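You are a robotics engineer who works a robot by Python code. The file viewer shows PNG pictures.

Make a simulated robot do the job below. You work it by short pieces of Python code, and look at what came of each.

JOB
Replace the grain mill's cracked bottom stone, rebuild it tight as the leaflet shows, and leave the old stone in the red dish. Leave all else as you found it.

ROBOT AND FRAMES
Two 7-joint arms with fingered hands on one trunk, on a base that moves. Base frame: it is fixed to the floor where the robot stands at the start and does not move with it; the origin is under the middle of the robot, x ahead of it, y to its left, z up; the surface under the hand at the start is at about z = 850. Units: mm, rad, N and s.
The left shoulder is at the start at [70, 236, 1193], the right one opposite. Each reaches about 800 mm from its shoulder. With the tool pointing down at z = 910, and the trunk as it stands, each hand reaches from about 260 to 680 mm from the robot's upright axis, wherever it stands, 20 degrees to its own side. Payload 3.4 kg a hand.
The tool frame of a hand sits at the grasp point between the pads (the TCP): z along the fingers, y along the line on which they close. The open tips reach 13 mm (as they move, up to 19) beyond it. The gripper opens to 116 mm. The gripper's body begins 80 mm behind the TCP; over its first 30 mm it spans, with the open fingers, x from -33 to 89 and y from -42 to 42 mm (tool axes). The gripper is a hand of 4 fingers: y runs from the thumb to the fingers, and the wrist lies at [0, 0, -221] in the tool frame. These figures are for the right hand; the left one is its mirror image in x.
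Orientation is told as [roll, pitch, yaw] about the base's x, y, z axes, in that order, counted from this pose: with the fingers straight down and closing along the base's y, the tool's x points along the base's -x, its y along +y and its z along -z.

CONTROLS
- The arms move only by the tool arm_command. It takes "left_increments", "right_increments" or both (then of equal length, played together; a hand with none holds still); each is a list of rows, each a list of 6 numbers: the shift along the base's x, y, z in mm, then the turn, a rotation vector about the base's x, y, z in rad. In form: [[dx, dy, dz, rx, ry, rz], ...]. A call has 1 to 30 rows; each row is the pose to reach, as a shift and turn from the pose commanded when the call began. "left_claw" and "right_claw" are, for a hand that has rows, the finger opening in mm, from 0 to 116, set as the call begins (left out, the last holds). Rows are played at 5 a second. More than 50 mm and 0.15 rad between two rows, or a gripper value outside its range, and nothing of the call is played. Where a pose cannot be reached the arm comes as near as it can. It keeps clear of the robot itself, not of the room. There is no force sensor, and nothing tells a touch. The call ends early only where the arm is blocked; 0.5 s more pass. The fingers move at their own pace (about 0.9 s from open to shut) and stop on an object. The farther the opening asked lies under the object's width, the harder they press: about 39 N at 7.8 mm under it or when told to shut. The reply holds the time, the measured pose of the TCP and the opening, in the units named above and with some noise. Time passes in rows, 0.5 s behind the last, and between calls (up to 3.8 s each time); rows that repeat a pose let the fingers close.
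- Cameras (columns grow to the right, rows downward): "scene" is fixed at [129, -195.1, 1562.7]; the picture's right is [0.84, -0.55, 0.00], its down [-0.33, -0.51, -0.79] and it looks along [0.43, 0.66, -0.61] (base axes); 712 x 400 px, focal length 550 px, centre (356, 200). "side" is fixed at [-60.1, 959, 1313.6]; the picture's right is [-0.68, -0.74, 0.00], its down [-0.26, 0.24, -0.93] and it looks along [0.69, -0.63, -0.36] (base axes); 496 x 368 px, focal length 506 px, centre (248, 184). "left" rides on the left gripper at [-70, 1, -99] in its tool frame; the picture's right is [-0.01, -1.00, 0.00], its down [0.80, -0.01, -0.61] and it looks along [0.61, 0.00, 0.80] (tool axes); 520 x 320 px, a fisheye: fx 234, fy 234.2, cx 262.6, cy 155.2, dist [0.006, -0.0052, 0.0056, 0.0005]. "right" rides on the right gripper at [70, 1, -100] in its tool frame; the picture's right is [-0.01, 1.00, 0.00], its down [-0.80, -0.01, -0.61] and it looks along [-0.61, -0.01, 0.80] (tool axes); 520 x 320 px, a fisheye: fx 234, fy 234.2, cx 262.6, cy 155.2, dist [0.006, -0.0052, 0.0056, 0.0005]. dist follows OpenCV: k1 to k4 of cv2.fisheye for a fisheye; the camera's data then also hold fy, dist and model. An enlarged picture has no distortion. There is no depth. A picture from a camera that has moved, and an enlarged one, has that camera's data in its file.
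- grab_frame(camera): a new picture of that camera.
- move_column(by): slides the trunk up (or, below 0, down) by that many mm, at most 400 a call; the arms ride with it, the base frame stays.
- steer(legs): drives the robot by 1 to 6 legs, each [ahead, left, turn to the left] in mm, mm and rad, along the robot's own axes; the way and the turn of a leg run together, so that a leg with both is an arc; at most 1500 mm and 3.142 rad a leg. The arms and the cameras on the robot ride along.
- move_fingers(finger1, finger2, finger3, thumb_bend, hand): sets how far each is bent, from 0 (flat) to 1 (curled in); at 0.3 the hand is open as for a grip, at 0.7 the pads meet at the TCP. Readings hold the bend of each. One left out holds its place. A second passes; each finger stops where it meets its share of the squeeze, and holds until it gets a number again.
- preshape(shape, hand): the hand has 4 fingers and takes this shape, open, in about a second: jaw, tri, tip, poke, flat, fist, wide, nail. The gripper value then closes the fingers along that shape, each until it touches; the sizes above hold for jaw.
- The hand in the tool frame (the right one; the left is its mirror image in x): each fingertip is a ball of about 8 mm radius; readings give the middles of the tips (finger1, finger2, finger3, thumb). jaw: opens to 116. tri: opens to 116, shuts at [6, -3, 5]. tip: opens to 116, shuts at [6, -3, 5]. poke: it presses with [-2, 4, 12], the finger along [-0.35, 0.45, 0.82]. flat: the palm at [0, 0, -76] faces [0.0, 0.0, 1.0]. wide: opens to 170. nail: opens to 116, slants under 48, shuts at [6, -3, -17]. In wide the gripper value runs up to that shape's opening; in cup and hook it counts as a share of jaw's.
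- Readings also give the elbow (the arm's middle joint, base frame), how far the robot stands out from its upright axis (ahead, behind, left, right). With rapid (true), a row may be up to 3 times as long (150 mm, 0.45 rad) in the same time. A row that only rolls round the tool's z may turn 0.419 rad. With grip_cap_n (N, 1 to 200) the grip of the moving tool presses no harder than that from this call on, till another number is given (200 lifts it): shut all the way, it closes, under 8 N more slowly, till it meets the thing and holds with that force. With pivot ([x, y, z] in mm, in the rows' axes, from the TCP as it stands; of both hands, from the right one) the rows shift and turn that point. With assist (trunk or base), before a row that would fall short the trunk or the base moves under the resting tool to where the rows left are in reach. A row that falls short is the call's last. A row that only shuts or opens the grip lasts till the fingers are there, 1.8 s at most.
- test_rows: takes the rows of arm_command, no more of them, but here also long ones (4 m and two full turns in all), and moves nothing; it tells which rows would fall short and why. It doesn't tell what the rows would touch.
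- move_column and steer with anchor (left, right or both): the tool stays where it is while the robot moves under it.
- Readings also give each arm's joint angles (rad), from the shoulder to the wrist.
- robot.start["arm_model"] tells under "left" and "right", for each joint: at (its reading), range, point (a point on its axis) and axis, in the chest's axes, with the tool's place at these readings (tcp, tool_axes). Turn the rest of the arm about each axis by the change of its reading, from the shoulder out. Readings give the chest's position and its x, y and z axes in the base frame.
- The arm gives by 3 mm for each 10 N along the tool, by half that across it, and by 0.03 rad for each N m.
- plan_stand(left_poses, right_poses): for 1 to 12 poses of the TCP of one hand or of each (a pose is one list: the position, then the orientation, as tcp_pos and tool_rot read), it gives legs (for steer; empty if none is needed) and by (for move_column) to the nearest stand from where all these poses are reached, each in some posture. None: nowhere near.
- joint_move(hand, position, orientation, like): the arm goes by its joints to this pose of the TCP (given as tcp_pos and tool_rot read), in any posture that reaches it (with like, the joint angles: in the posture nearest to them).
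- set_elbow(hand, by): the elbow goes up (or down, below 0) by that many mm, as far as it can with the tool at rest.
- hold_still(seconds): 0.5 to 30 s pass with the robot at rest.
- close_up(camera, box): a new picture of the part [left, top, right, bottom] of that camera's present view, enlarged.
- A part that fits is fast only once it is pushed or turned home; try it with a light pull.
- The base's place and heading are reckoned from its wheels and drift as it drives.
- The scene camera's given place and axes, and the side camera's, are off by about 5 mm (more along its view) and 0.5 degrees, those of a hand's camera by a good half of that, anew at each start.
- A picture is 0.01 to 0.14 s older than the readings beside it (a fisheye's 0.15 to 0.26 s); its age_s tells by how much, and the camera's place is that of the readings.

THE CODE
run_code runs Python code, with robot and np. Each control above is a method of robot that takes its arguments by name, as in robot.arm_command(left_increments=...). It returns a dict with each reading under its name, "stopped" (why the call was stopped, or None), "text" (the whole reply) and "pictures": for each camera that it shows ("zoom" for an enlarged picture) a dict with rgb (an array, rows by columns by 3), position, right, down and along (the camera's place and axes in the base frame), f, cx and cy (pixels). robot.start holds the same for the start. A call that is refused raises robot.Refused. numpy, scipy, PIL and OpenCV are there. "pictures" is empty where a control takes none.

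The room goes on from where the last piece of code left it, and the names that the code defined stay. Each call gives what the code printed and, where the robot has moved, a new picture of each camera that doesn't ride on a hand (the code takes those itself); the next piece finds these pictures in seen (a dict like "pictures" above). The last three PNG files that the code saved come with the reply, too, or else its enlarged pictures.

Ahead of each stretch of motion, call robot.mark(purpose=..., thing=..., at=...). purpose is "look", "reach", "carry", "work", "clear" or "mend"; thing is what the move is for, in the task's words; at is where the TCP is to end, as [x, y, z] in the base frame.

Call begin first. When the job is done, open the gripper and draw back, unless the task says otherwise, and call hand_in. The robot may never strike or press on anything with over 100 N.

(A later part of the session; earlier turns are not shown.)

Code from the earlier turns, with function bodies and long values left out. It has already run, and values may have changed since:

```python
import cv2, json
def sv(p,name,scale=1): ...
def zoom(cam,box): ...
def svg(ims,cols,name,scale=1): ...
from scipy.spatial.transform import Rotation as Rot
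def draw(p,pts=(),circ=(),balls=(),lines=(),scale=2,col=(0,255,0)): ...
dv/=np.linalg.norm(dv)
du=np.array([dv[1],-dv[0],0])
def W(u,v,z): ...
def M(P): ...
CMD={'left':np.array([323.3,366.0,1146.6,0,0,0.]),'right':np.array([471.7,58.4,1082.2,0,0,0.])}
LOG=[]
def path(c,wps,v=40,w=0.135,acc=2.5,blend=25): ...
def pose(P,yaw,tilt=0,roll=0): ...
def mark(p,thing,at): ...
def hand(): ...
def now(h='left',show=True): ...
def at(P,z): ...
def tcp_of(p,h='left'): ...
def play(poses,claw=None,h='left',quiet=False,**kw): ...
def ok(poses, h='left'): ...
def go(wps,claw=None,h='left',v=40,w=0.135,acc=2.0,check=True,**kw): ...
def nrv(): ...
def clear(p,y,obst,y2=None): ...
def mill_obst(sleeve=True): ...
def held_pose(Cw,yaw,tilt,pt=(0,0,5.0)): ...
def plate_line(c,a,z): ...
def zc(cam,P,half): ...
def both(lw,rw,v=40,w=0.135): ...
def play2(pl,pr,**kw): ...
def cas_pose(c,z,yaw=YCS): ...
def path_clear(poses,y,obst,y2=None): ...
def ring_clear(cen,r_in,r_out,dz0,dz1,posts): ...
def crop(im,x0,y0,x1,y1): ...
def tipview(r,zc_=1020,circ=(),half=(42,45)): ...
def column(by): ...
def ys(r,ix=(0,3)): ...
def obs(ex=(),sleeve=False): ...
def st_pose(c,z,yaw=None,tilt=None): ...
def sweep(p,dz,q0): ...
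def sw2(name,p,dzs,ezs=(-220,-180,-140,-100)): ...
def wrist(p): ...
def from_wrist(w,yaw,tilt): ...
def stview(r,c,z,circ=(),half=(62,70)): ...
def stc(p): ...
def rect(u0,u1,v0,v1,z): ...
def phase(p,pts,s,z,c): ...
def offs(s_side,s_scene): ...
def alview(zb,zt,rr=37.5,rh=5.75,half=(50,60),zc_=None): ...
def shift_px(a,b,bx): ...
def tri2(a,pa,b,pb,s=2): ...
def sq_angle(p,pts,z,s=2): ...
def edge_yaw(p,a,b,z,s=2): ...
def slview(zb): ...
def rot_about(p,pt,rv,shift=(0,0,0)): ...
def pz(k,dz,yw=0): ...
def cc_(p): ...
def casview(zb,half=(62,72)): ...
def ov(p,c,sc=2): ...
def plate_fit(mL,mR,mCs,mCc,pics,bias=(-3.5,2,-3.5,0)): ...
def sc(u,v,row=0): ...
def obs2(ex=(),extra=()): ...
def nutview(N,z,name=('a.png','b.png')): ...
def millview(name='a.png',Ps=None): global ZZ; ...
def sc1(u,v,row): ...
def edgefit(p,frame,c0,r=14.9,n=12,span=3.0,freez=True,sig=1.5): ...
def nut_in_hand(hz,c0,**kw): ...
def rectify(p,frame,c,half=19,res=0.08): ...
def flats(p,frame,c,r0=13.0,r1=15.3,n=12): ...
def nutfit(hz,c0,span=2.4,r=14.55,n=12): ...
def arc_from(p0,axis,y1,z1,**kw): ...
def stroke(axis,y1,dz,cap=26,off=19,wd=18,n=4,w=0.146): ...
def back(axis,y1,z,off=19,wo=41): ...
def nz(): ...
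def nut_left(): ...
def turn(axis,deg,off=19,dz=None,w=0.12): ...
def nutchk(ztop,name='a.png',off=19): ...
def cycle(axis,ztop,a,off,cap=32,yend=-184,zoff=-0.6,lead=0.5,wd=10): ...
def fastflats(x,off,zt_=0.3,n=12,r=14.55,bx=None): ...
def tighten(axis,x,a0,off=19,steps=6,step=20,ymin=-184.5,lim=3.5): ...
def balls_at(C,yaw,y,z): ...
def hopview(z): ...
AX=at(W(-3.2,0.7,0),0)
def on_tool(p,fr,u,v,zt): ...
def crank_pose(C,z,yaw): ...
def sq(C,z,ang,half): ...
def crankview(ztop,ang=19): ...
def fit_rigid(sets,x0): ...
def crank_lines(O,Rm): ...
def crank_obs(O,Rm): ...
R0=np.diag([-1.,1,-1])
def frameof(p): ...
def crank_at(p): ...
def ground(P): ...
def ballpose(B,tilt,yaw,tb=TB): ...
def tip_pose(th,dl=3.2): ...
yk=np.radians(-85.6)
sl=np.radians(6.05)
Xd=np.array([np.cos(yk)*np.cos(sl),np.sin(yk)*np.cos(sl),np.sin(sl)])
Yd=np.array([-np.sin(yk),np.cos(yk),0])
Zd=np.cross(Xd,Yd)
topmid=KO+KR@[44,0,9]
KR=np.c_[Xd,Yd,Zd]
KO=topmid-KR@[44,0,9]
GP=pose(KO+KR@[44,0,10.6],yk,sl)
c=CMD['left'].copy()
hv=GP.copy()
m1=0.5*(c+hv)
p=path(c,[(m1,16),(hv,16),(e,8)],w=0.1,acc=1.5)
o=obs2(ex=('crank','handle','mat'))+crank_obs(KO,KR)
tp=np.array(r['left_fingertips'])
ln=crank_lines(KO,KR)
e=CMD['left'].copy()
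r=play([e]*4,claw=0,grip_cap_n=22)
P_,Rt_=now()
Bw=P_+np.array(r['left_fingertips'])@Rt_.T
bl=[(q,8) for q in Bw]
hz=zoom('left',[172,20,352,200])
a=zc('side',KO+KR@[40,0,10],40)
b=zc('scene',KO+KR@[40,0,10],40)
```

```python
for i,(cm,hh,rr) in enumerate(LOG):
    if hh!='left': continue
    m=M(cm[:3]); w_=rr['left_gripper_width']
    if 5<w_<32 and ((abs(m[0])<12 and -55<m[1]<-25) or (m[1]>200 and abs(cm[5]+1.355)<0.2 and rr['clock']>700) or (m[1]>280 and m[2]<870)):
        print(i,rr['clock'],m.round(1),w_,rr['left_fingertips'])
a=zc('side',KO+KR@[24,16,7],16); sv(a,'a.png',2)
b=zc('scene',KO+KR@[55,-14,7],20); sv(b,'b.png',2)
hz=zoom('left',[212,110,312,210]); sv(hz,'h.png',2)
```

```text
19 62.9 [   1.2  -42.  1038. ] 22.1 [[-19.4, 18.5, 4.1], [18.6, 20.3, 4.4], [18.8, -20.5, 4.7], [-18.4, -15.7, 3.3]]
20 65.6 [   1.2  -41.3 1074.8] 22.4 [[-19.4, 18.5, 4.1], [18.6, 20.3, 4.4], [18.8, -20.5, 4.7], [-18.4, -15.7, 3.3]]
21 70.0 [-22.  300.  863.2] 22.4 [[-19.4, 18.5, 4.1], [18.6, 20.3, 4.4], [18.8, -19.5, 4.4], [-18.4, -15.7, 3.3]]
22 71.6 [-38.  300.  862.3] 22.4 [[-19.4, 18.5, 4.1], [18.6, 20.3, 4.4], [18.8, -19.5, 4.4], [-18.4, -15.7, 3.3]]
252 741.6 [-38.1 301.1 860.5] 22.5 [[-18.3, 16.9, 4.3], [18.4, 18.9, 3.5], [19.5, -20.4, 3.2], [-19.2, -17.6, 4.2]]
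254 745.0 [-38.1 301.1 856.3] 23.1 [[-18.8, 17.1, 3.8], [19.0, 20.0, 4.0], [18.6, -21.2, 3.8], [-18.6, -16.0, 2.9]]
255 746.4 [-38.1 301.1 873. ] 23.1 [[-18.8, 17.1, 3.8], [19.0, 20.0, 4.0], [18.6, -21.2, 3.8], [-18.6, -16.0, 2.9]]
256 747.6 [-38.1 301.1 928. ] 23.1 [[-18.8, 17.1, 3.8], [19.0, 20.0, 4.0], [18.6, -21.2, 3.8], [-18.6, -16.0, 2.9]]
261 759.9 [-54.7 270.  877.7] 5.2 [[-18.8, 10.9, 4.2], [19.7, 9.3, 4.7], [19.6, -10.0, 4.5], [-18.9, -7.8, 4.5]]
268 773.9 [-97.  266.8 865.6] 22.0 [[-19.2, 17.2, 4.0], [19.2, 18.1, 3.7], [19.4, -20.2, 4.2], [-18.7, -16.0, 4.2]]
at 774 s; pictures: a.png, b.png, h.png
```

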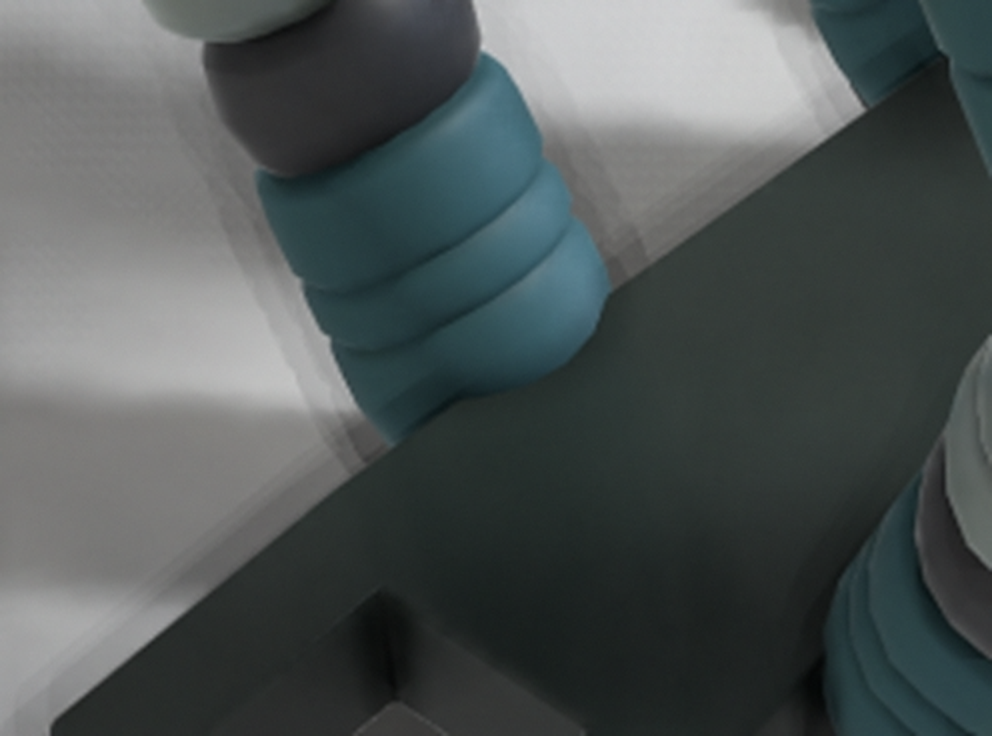

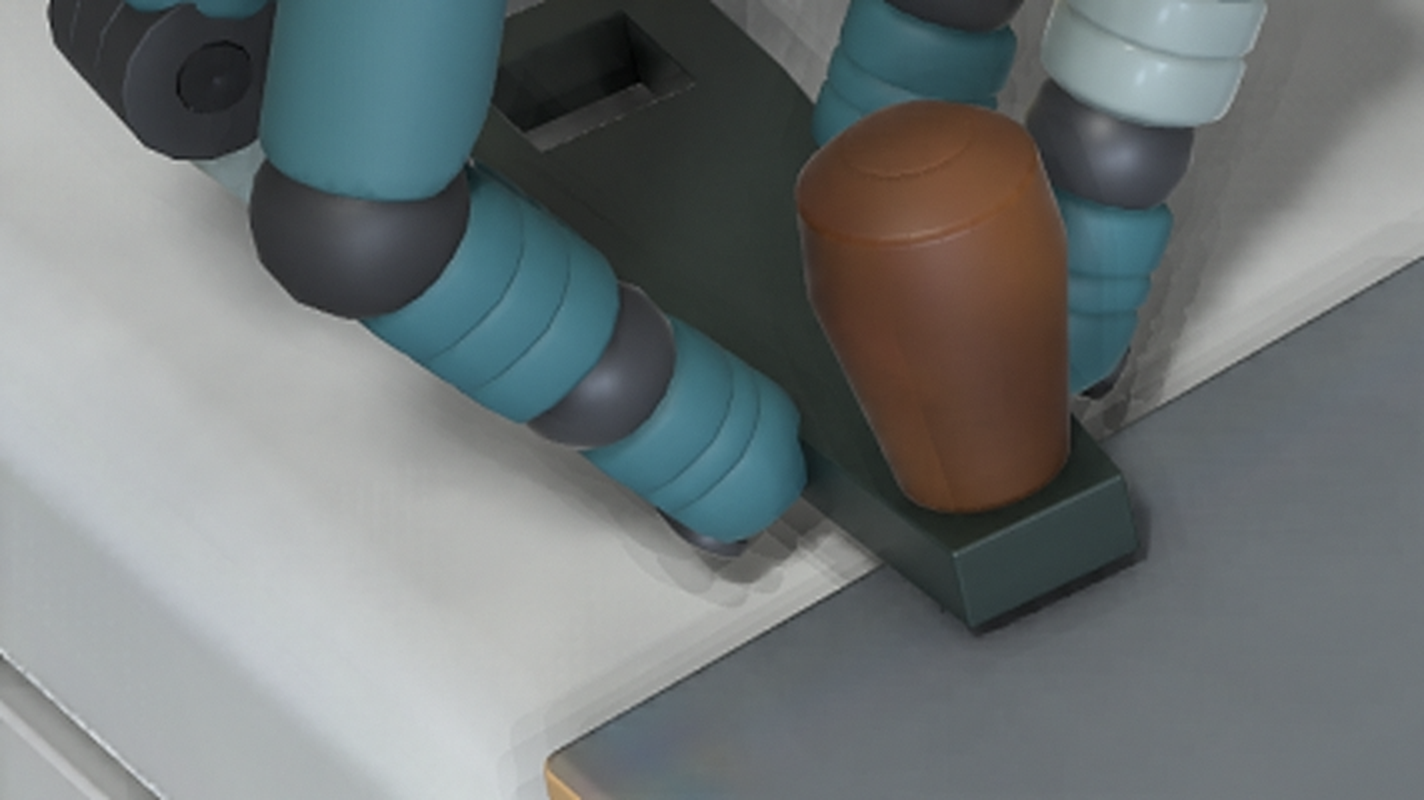

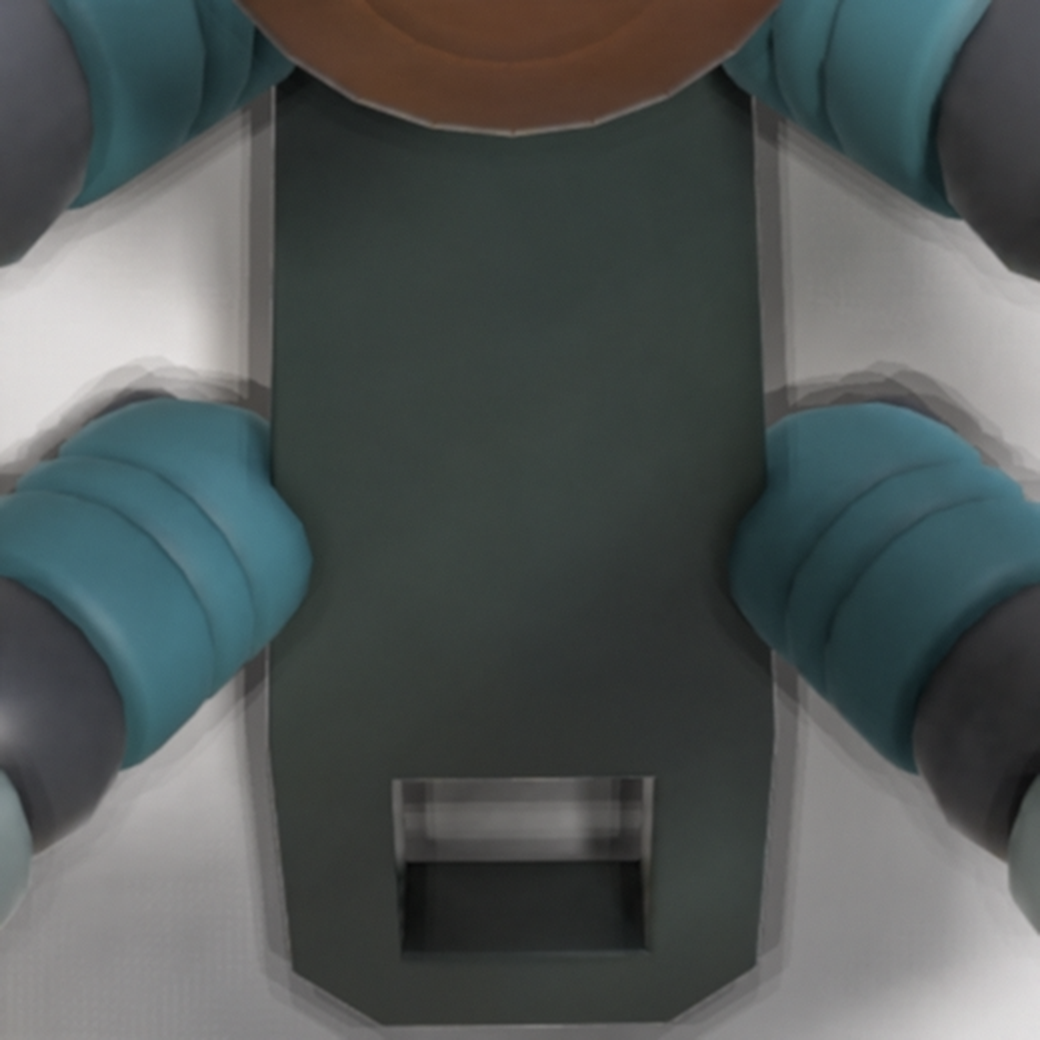

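```python
HB=[212,20,312,210]
G0=zoom('left',[172,30,352,210])
c=CMD['left'].copy(); u1=c.copy(); u1[:3]+=8*Zd; u2=pose(c[:3]+[0,0,42]+8*du-6*dv,c[5]+0.08,0)
mark('carry','crank',at(AX,1041)+44*np.array([np.cos(-1.24),np.sin(-1.24),0]))
r=go([(u1,6),(u2,14)],acc=1.5)
G1=zoom('left',[172,30,352,210])
svg([G0['rgb'],G1['rgb']],2,'h.png',1.5)
def track(A,B,pts,k=16,s=14):
    a=cv2.cvtColor(A['rgb'],cv2.COLOR_RGB2GRAY).astype(np.float32); b=cv2.cvtColor(B['rgb'],cv2.COLOR_RGB2GRAY).astype(np.float32); out=[]
    for u,v in pts:
        t=a[v-k:v+k,u-k:u+k]; v1=min(b.shape[0],v+k+s); m=cv2.matchTemplate(b[v-k-s:v1,u-k-s:u+k+s],t,cv2.TM_CCOEFF_NORMED); _,mx,_,l=cv2.minMaxLoc(m); out.append((l[0]-s,l[1]-s,round(mx,2)))
    return out
print(G0['rgb'].shape)
```

```text
t 775.9 M [-89.9 260.4 907. ] yaw -1.414 err [-0.8 -0.6 -0.6] [ 0.003 -0.001 -0.002] w 22.0 stop None
   j [0.696, 1.566, -1.107, 1.361, 1.653, -1.166, -0.066] tips [[-19.2, 17.2, 4.0], [19.1, 20.6, 3.9], [19.4, -20.2, 4.2], [-18.7, -16.0, 4.2]]
(520, 520, 3)
at 776 s; pictures: scene, side, h.png
```

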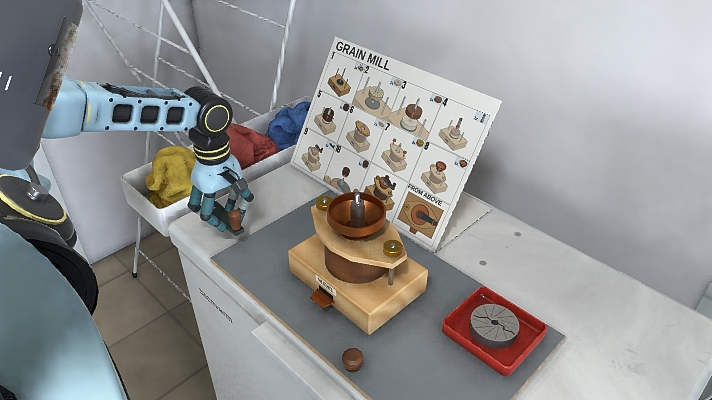

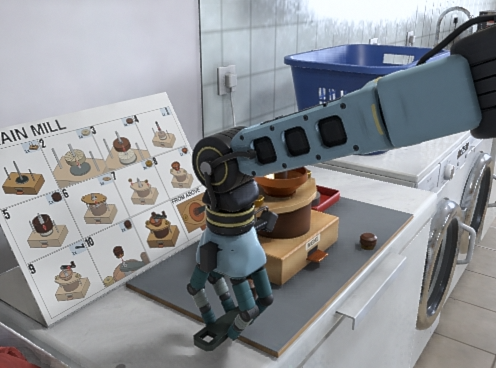

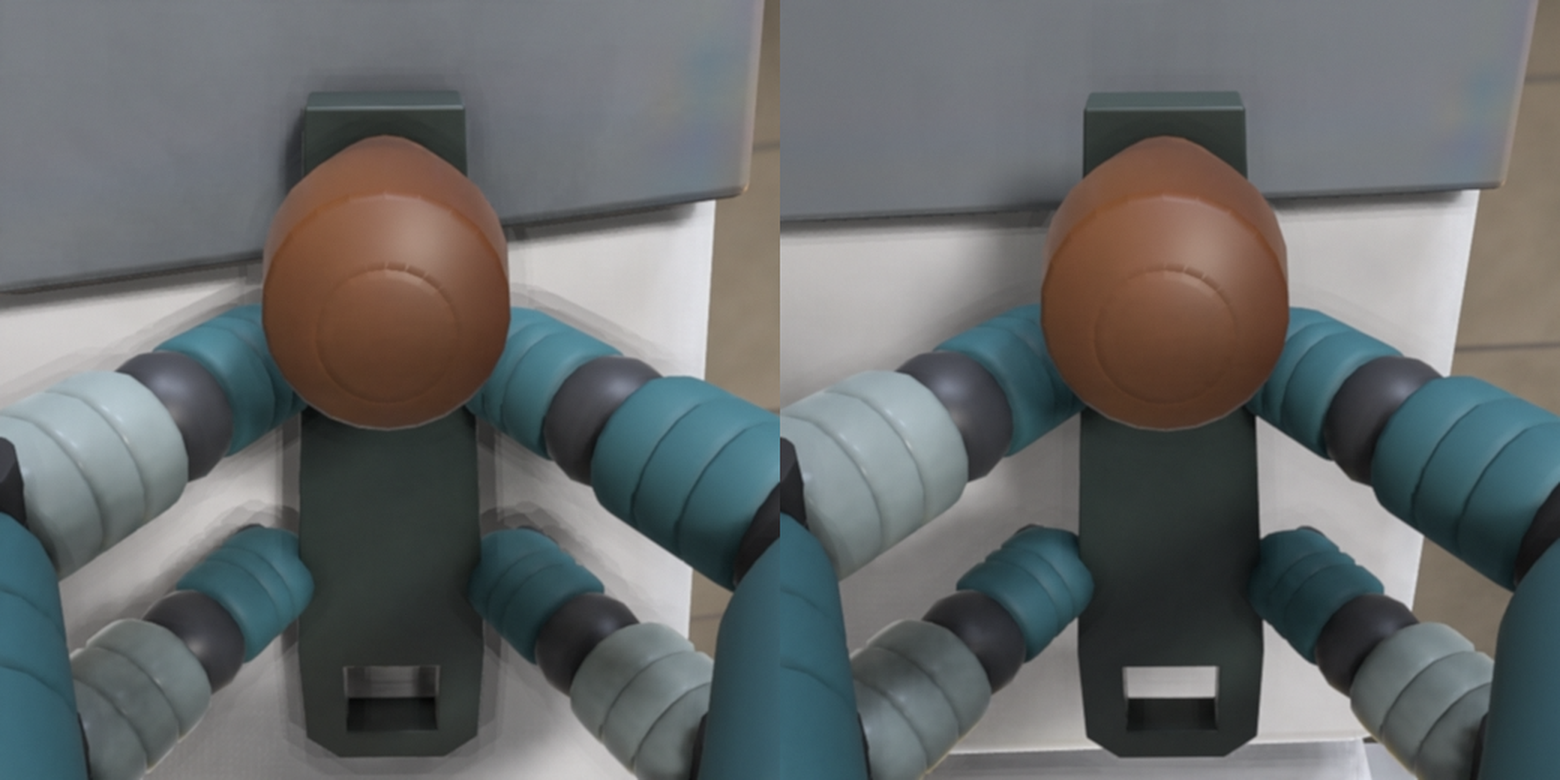

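```python
P_,Rt_=now()
kin_R=np.diag([-1.,1,-1])@Rot.from_euler('y',-0.014).as_matrix(); kin_O=np.array([43,0,10.2])
O1,R1=P_+Rt_@kin_O,Rt_@kin_R; ln=crank_lines(O1,R1)
a=zc('side',O1+R1@[30,0,10],42); b=zc('scene',O1+R1@[45,0,10],38)
sv({'rgb':draw(a,lines=ln)},'a.png'); sv({'rgb':draw(b,lines=ln)},'b.png'); sv(G1,'h.png',2)
```

```text
now M [-89.5 262.1 907.2] err [-0.8  1.2 -0.4] [ 0.003 -0.003 -0.002]
at 776 s; pictures: a.png, b.png, h.png
```

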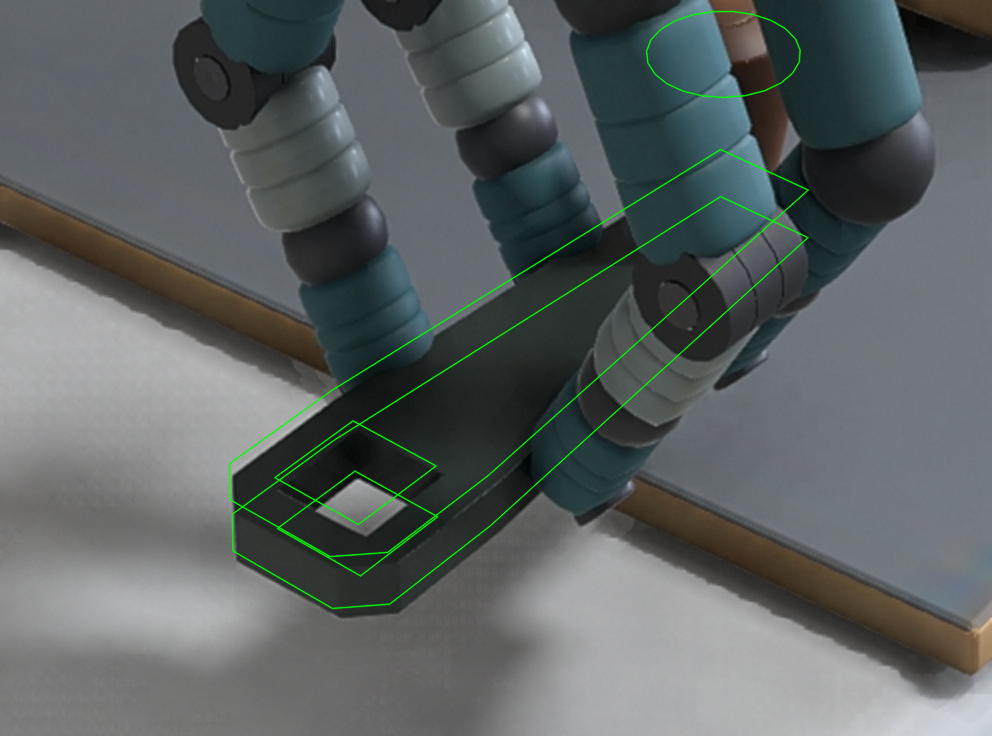

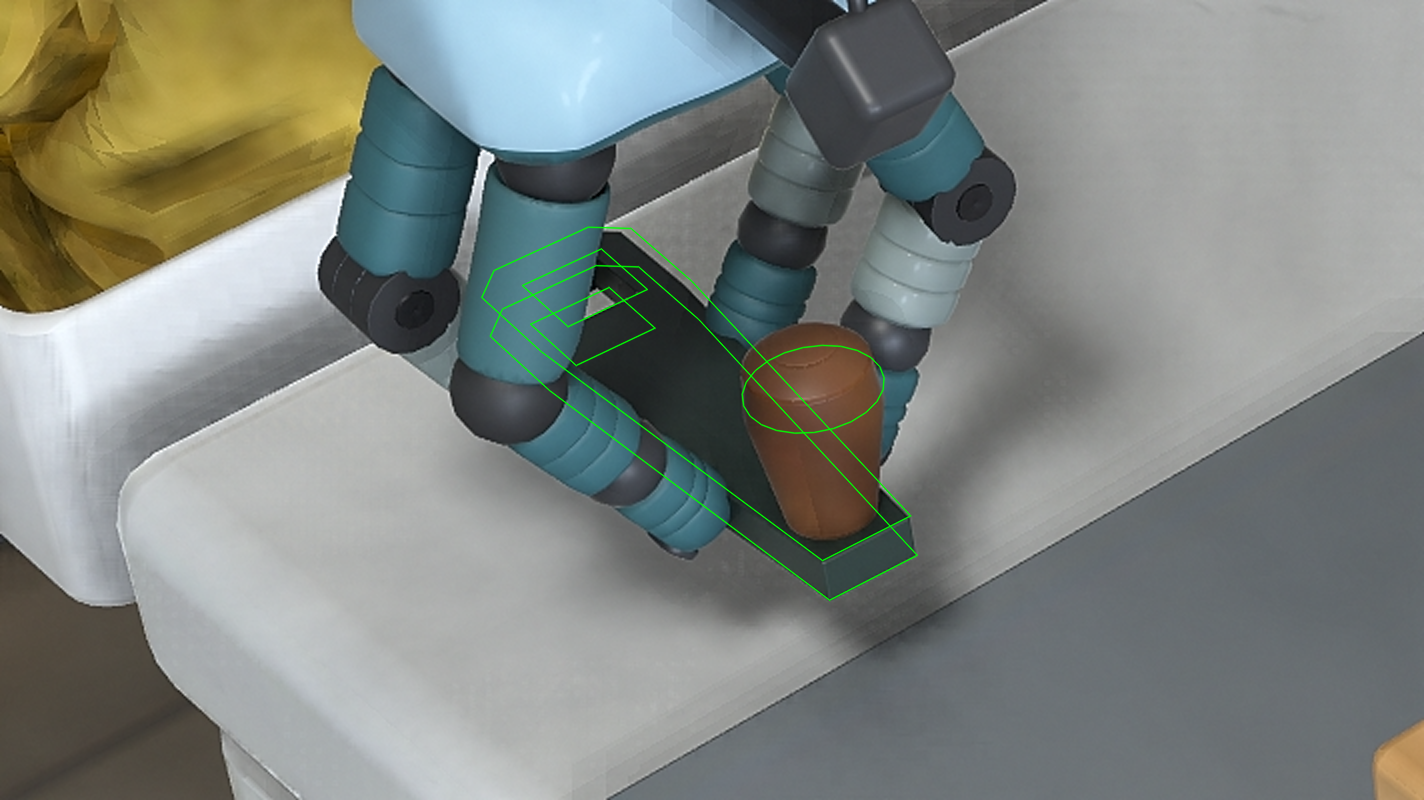

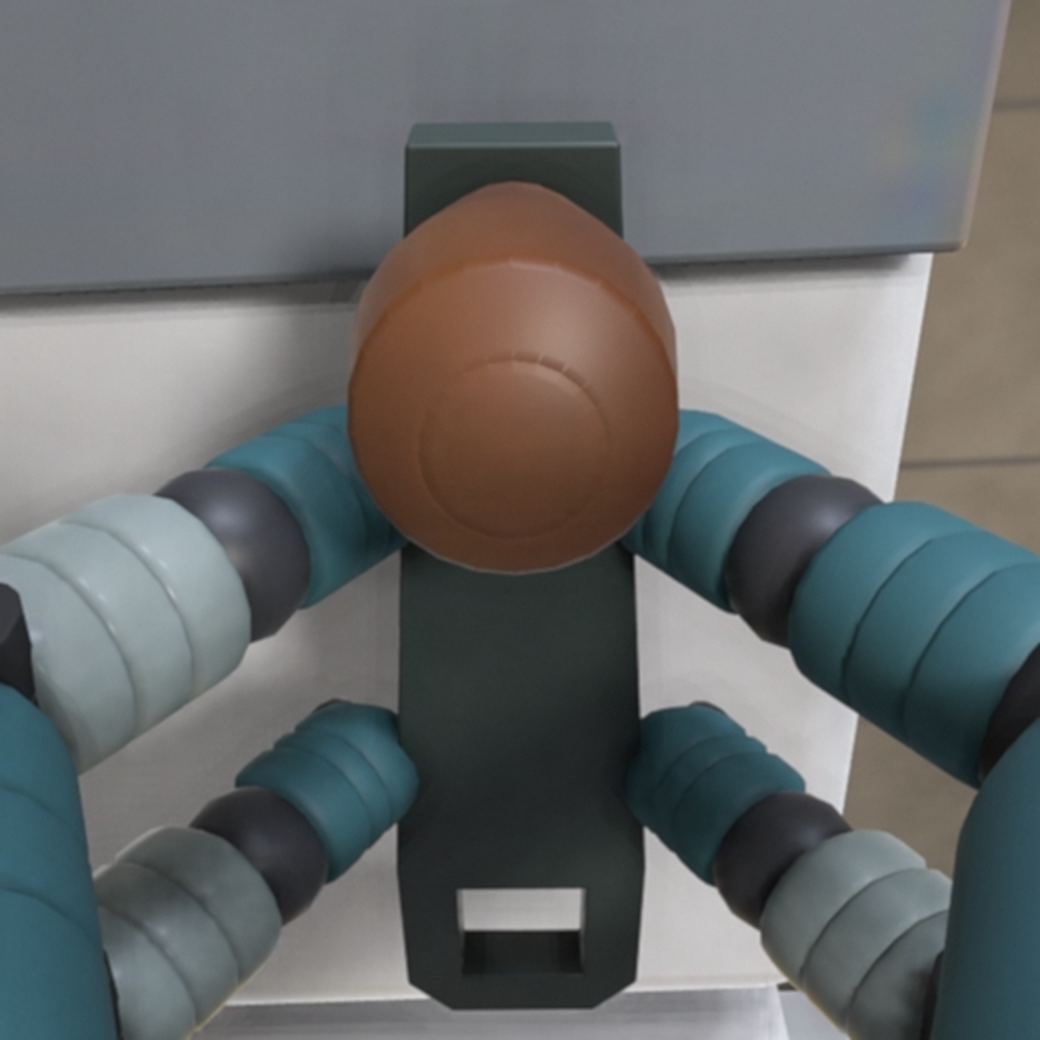

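```python
sets=[(a,[((-9.5,15.5,9),(233,476)),((-15.7,9.8,9),(235,510)),((-15.7,9.8,0),(237,560)),((-15.7,-9.8,0),(340,617)),((-9.5,-15.5,0),(398,613)),((8.2,8.2,9),(355,428)),((8.2,-8.2,9),(444,475)),((-8.2,8.2,9),(277,487)),((-8.2,-8.2,9),(366,536)),((8.2,8.2,0),(358,477))]),
(b,[((95.3,-8.9,9),(823,561)),((95.3,-8.9,0),(829,600)),((95.3,8.9,9),(910,517)),((95.3,8.9,0),(915,555)),((-9.5,15.5,9),(621,233)),((8.2,8.2,9),(641,290)),((-8.2,8.2,0),(600,288))])]
O2,R2=fit_rigid(sets,np.r_[O1,Rot.from_matrix(R1).as_rotvec()])
kin_O=Rt_.T@(O2-P_); kin_R=Rt_.T@R2; print(kin_O.round(1),kin_R.round(3))
print('crank yaw',np.degrees(np.arctan2(R2[1,0],R2[0,0])),'hand',np.degrees(CMD['left'][5]),R2[2].round(3))
fr=tcp_of(G1)
for nm,px,zt in (('end L',(406,147),0),('end R',(621,146),0),('h1',(457,889),2.5),('h2',(586,888),2.5),('h3',(462,974),2.5),('h4',(583,973),2.5)):
    print(nm,on_tool(G1,fr,px[0]/2,px[1]/2,zt).round(1))
ln=crank_lines(O2,R2); sv({'rgb':draw(a,lines=ln)},'a.png'); sv({'rgb':draw(b,lines=ln)},'b.png')
```

```text
rms 1.66 4.5
[43.7 -1.4 10.8] [[-1.     0.019  0.012]
 [ 0.019  1.    -0.009]
 [-0.012 -0.008 -1.   ]]
crank yaw -80.07355144708764 hand -81.0163376389534 [0.01  0.012 1.   ]
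end L [-52.8  10.1   0. ]
end R [-53.   -6.5   0. ]
h1 [30.2  8.4  2.5]
h2 [29.9 -7.4  2.5]
h3 [45.8  8.1  2.5]
h4 [45.5 -7.7  2.5]
at 776 s; pictures: a.png, b.png
```

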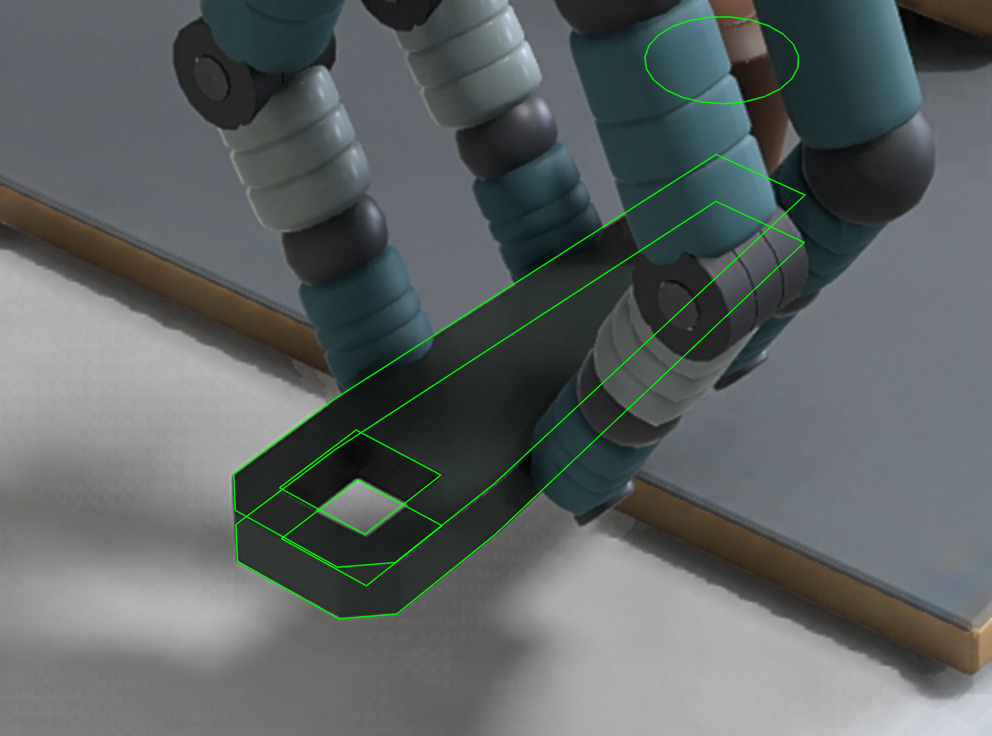

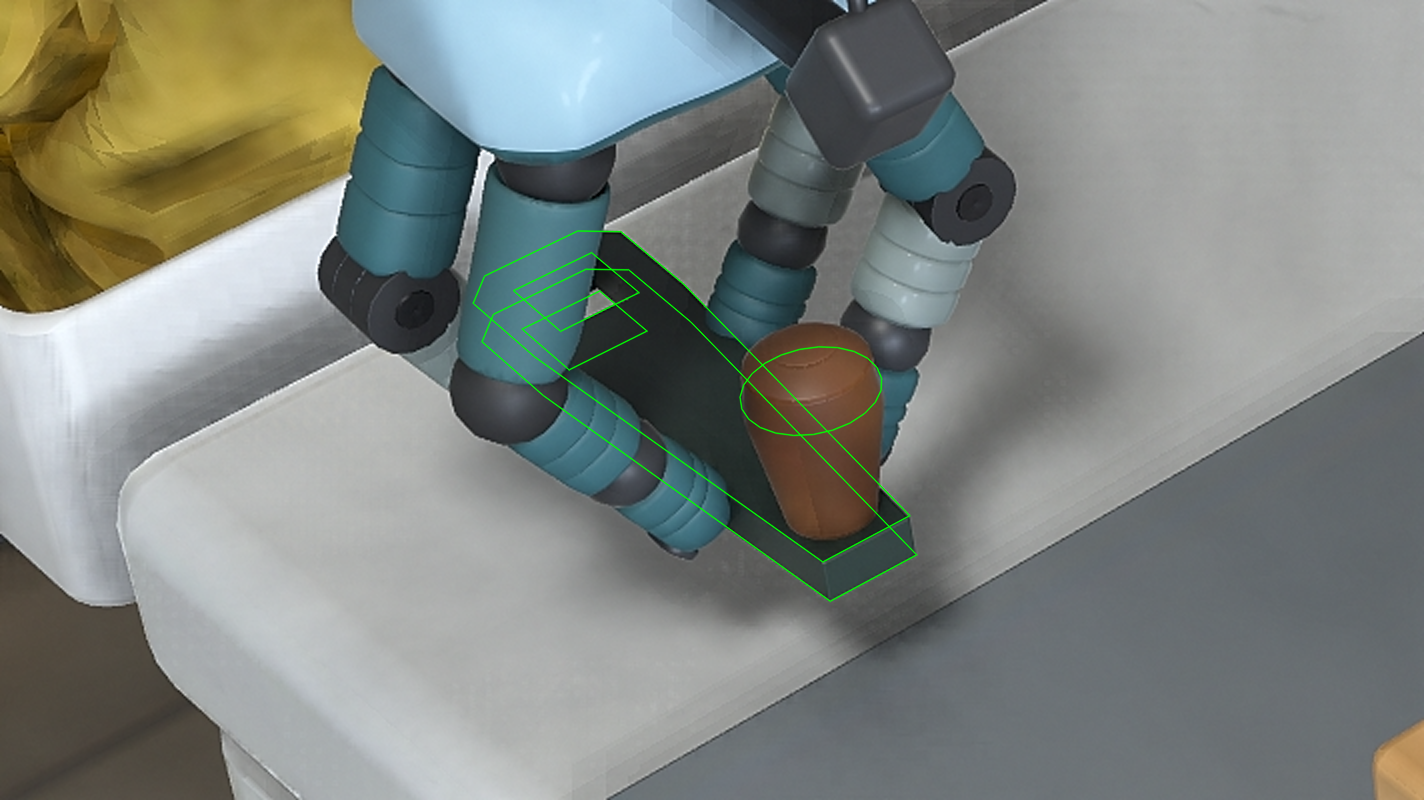

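```python
SQC=W(-3.0,0.2,0)
SA=zc('side',at(AX,1041),17); SB=zc('scene',at(AX,1041),20)
for p_,n in ((SA,'a.png'),(SB,'b.png')):
    sv({'rgb':draw(p_,lines=[sq(SQC,1038.8,19,7.85),sq(SQC,1030.2,19,7.85)],circ=[(at(AX,1053.9),3)])},n)
```

```text
at 776 s; pictures: a.png, b.png
```

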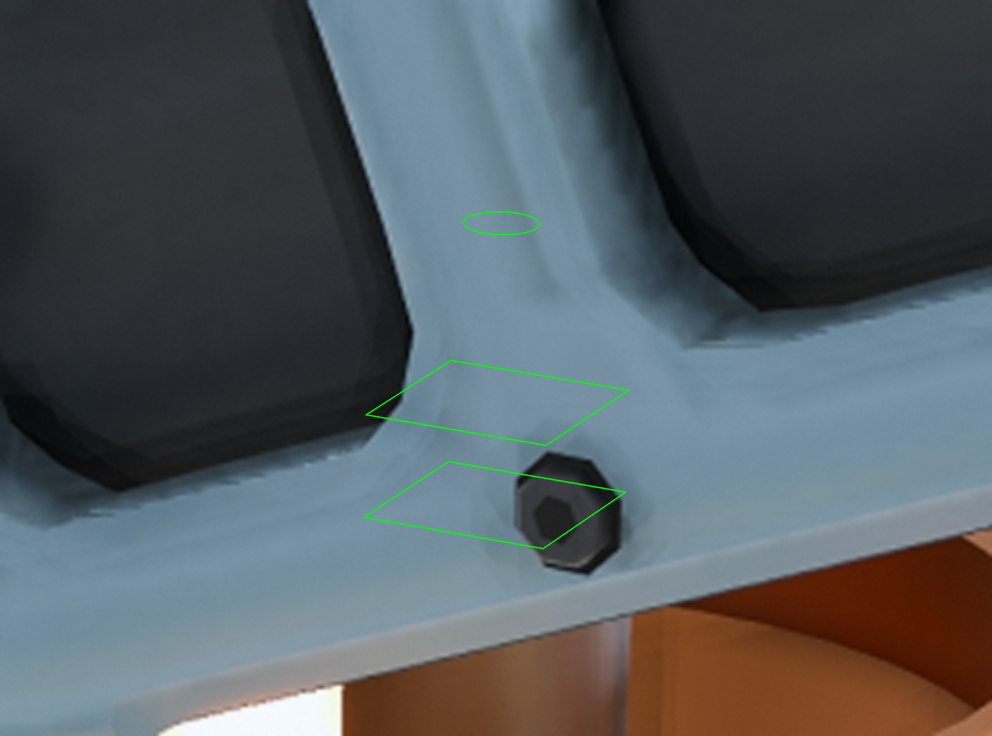

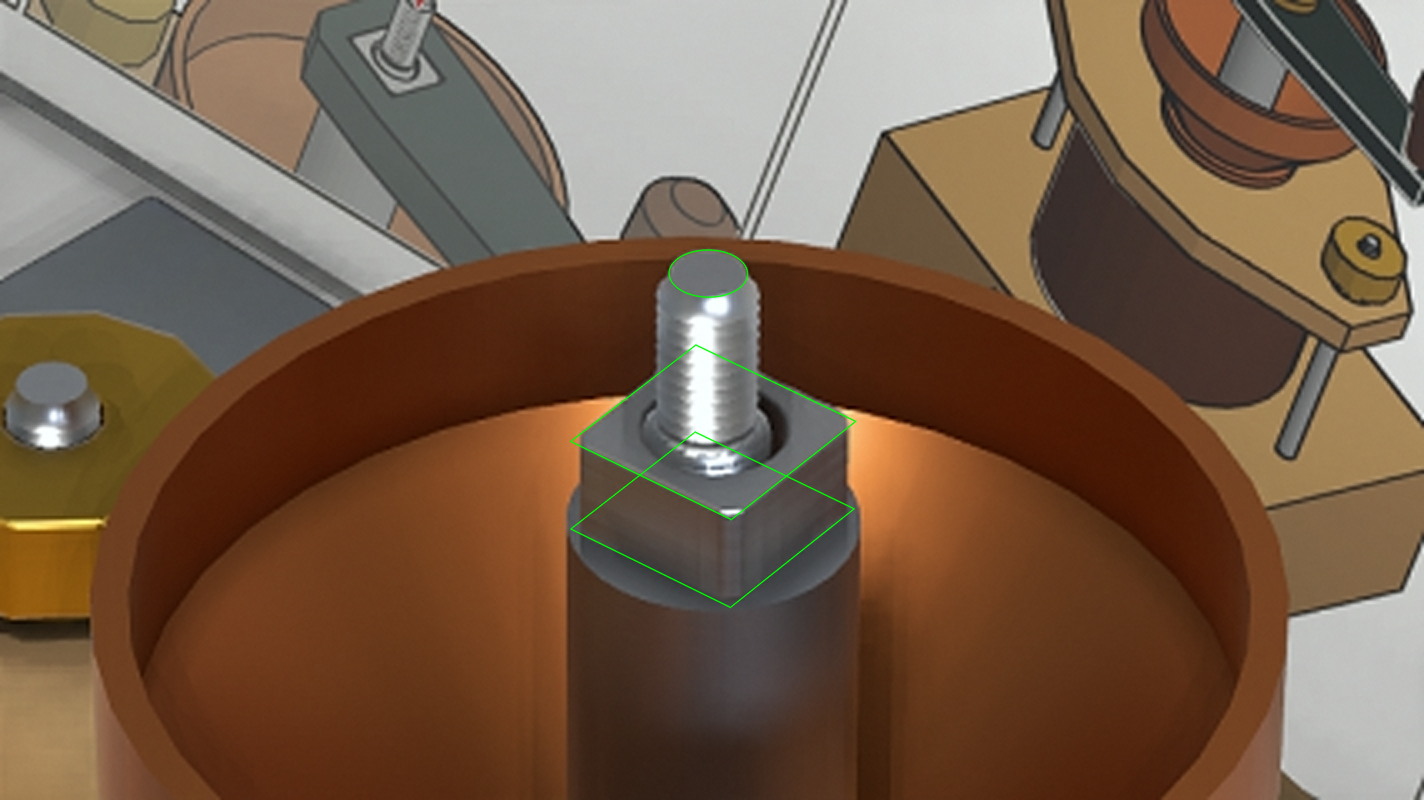

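```python
def crank_target(C,zbot,ang,err=(0,0,0)):
    Rw=Rot.from_euler('z',ang).as_matrix(); T=Rw@kin_R.T; O=at(C,zbot)-T@kin_O-np.array(err)
    return np.r_[O,Rot.from_matrix(T@R0.T).as_euler('xyz')]
ANG=np.radians(-71); ER=(-0.7,1.3,0.5)
top=crank_target(SQC,1067,ANG,ER); low=crank_target(SQC,1045,ANG,ER); print(M(top[:3]),top[3:])
c=CMD['left'].copy()
w1=pose(W(-75,215,1010),c[5]+0.05); w2=pose(W(-35,90,1080),top[5])
p=path(c,[(w1,32),(w2,36),(top,28),(top+[0,0,0.01,0,0,0],0.01),(low,9)],acc=2.0)
CP=np.array([[x,s*np.interp(x,[-15.7,-10,11.4,95.3],[9.8,15.5,15.5,8.9]),0] for x in np.linspace(-15.7,95.3,24) for s in (-1,0,1) if not(abs(x)<8.2 and s==0)]+[[8.2,0,0],[-8.2,0,0],[0,8.2,0],[0,-8.2,0]])
o=obs2(ex=('crank','handle','mat'))
for q in p:
    O1,R1=crank_at(q); Q=O1+CP@R1.T
    print(M(q[:3]).round(0),clear(q,19,o)[0],min((f(Q).min().round(1),n) for n,f,s in o))
print(len(p),ok(p))
```

```text
[   3.193  -44.641 1076.705] [-0.009  0.012 -1.258]
[-88. 258. 914.] (86.9, 'plate', 'cam') (np.float64(106.4), 'base')
[-85. 249. 934.] (88.4, 'plate', 'cam') (np.float64(98.0), 'base')
[-82. 237. 961.] (97.7, 'plate', 'cam') (np.float64(93.1), 'base')
[-78. 224. 989.] (103.6, 'plate', 'tip') (np.float64(80.9), 'plate')
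[ -72.  205. 1012.] (88.8, 'plate', 'tip') (np.float64(65.0), 'plate')
[ -64.  179. 1030.] (72.2, 'plate', 'tip') (np.float64(52.2), 'plate')
[ -54.  150. 1046.] (57.4, 'nutL', 'tip') (np.float64(50.5), 'nutL')
[ -45.  121. 1062.] (55.5, 'nutL', 'tip') (np.float64(41.4), 'hopper')
[ -36.   93. 1075.] (47.4, 'hopper', 'tip') (np.float64(42.8), 'spindle')
[ -28.   66. 1079.] (40.4, 'spindle', 'tip') (np.float64(21.0), 'spindle')
[ -21.   41. 1079.] (18.8, 'spindle', 'tip') (np.float64(15.0), 'spindle')
[ -14.   15. 1078.] (11.7, 'spindle', 'tip') (np.float64(14.1), 'spindle')
[  -6.  -11. 1078.] (14.0, 'spindle', 'tip') (np.float64(13.3), 'spindle')
[  -0.  -33. 1077.] (18.2, 'spindle', 'tip') (np.float64(12.7), 'spindle')
[   3.  -44. 1076.] (23.2, 'spindle', 'tip') (np.float64(11.8), 'spindle')
[   3.  -45. 1071.] (21.4, 'spindle', 'tip') (np.float64(6.8), 'spindle')
[   3.  -45. 1063.] (19.0, 'spindle', 'tip') (np.float64(1.2), 'spindle')
[   3.  -45. 1057.] (15.9, 'sleeve', 'tip') (np.float64(1.2), 'spindle')
[   3.  -45. 1055.] (14.9, 'sleeve', 'tip') (np.float64(1.2), 'spindle')
19 True
at 776 s; pictures: scene, side
```

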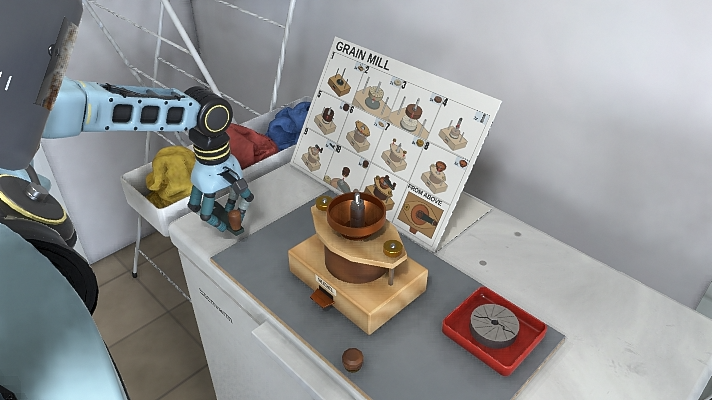

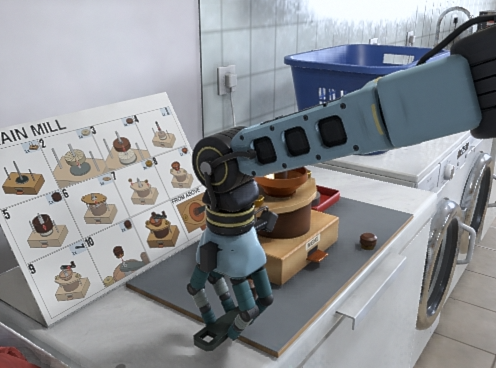

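```python
low=crank_target(SQC,1058,ANG,ER)
p=path(c,[(w1,32),(w2,34),(top,26),(low,6)],acc=2.0)
r=play(p)
P_,Rt_=now(); O1,R1=P_+Rt_@kin_O,Rt_@kin_R; print(M(O1),np.degrees(np.arctan2(R1[1,0],R1[0,0])),R1[2].round(3))
G2=zoom('left',[172,30,352,210])
a=zc('side',at(AX,1052),24); b=zc('scene',at(AX,1052),24); ln=crank_lines(O1,R1)+[sq(SQC,1038.8,19,7.85)]
sv({'rgb':draw(a,lines=ln)},'a.png'); sv({'rgb':draw(b,lines=ln)},'b.png'); svg([G1['rgb'],G2['rgb']],2,'h.png',1.5)
```

```text
t 779.7 M [   2.5  -46.1 1068. ] yaw -1.258 err [-0.3 -1.5  0.3] [-0.001 -0.003 -0.001] w 22.1 stop None
   j [1.222, 0.909, -0.977, 1.511, 1.326, -1.871, 0.815] tips [[-19.2, 17.2, 4.0], [19.5, 18.7, 3.7], [19.4, -20.2, 4.2], [-18.7, -16.0, 4.2]]
now M [   3.8  -45.8 1068.2] err [ 0.9 -1.   0.5] [-0.001 -0.005 -0.001]
[  -1.869   -2.407 1057.886] -71.06027986740641 [0.003 0.005 1.   ]
at 780 s; pictures: scene, side, a.png, b.png, h.png
```

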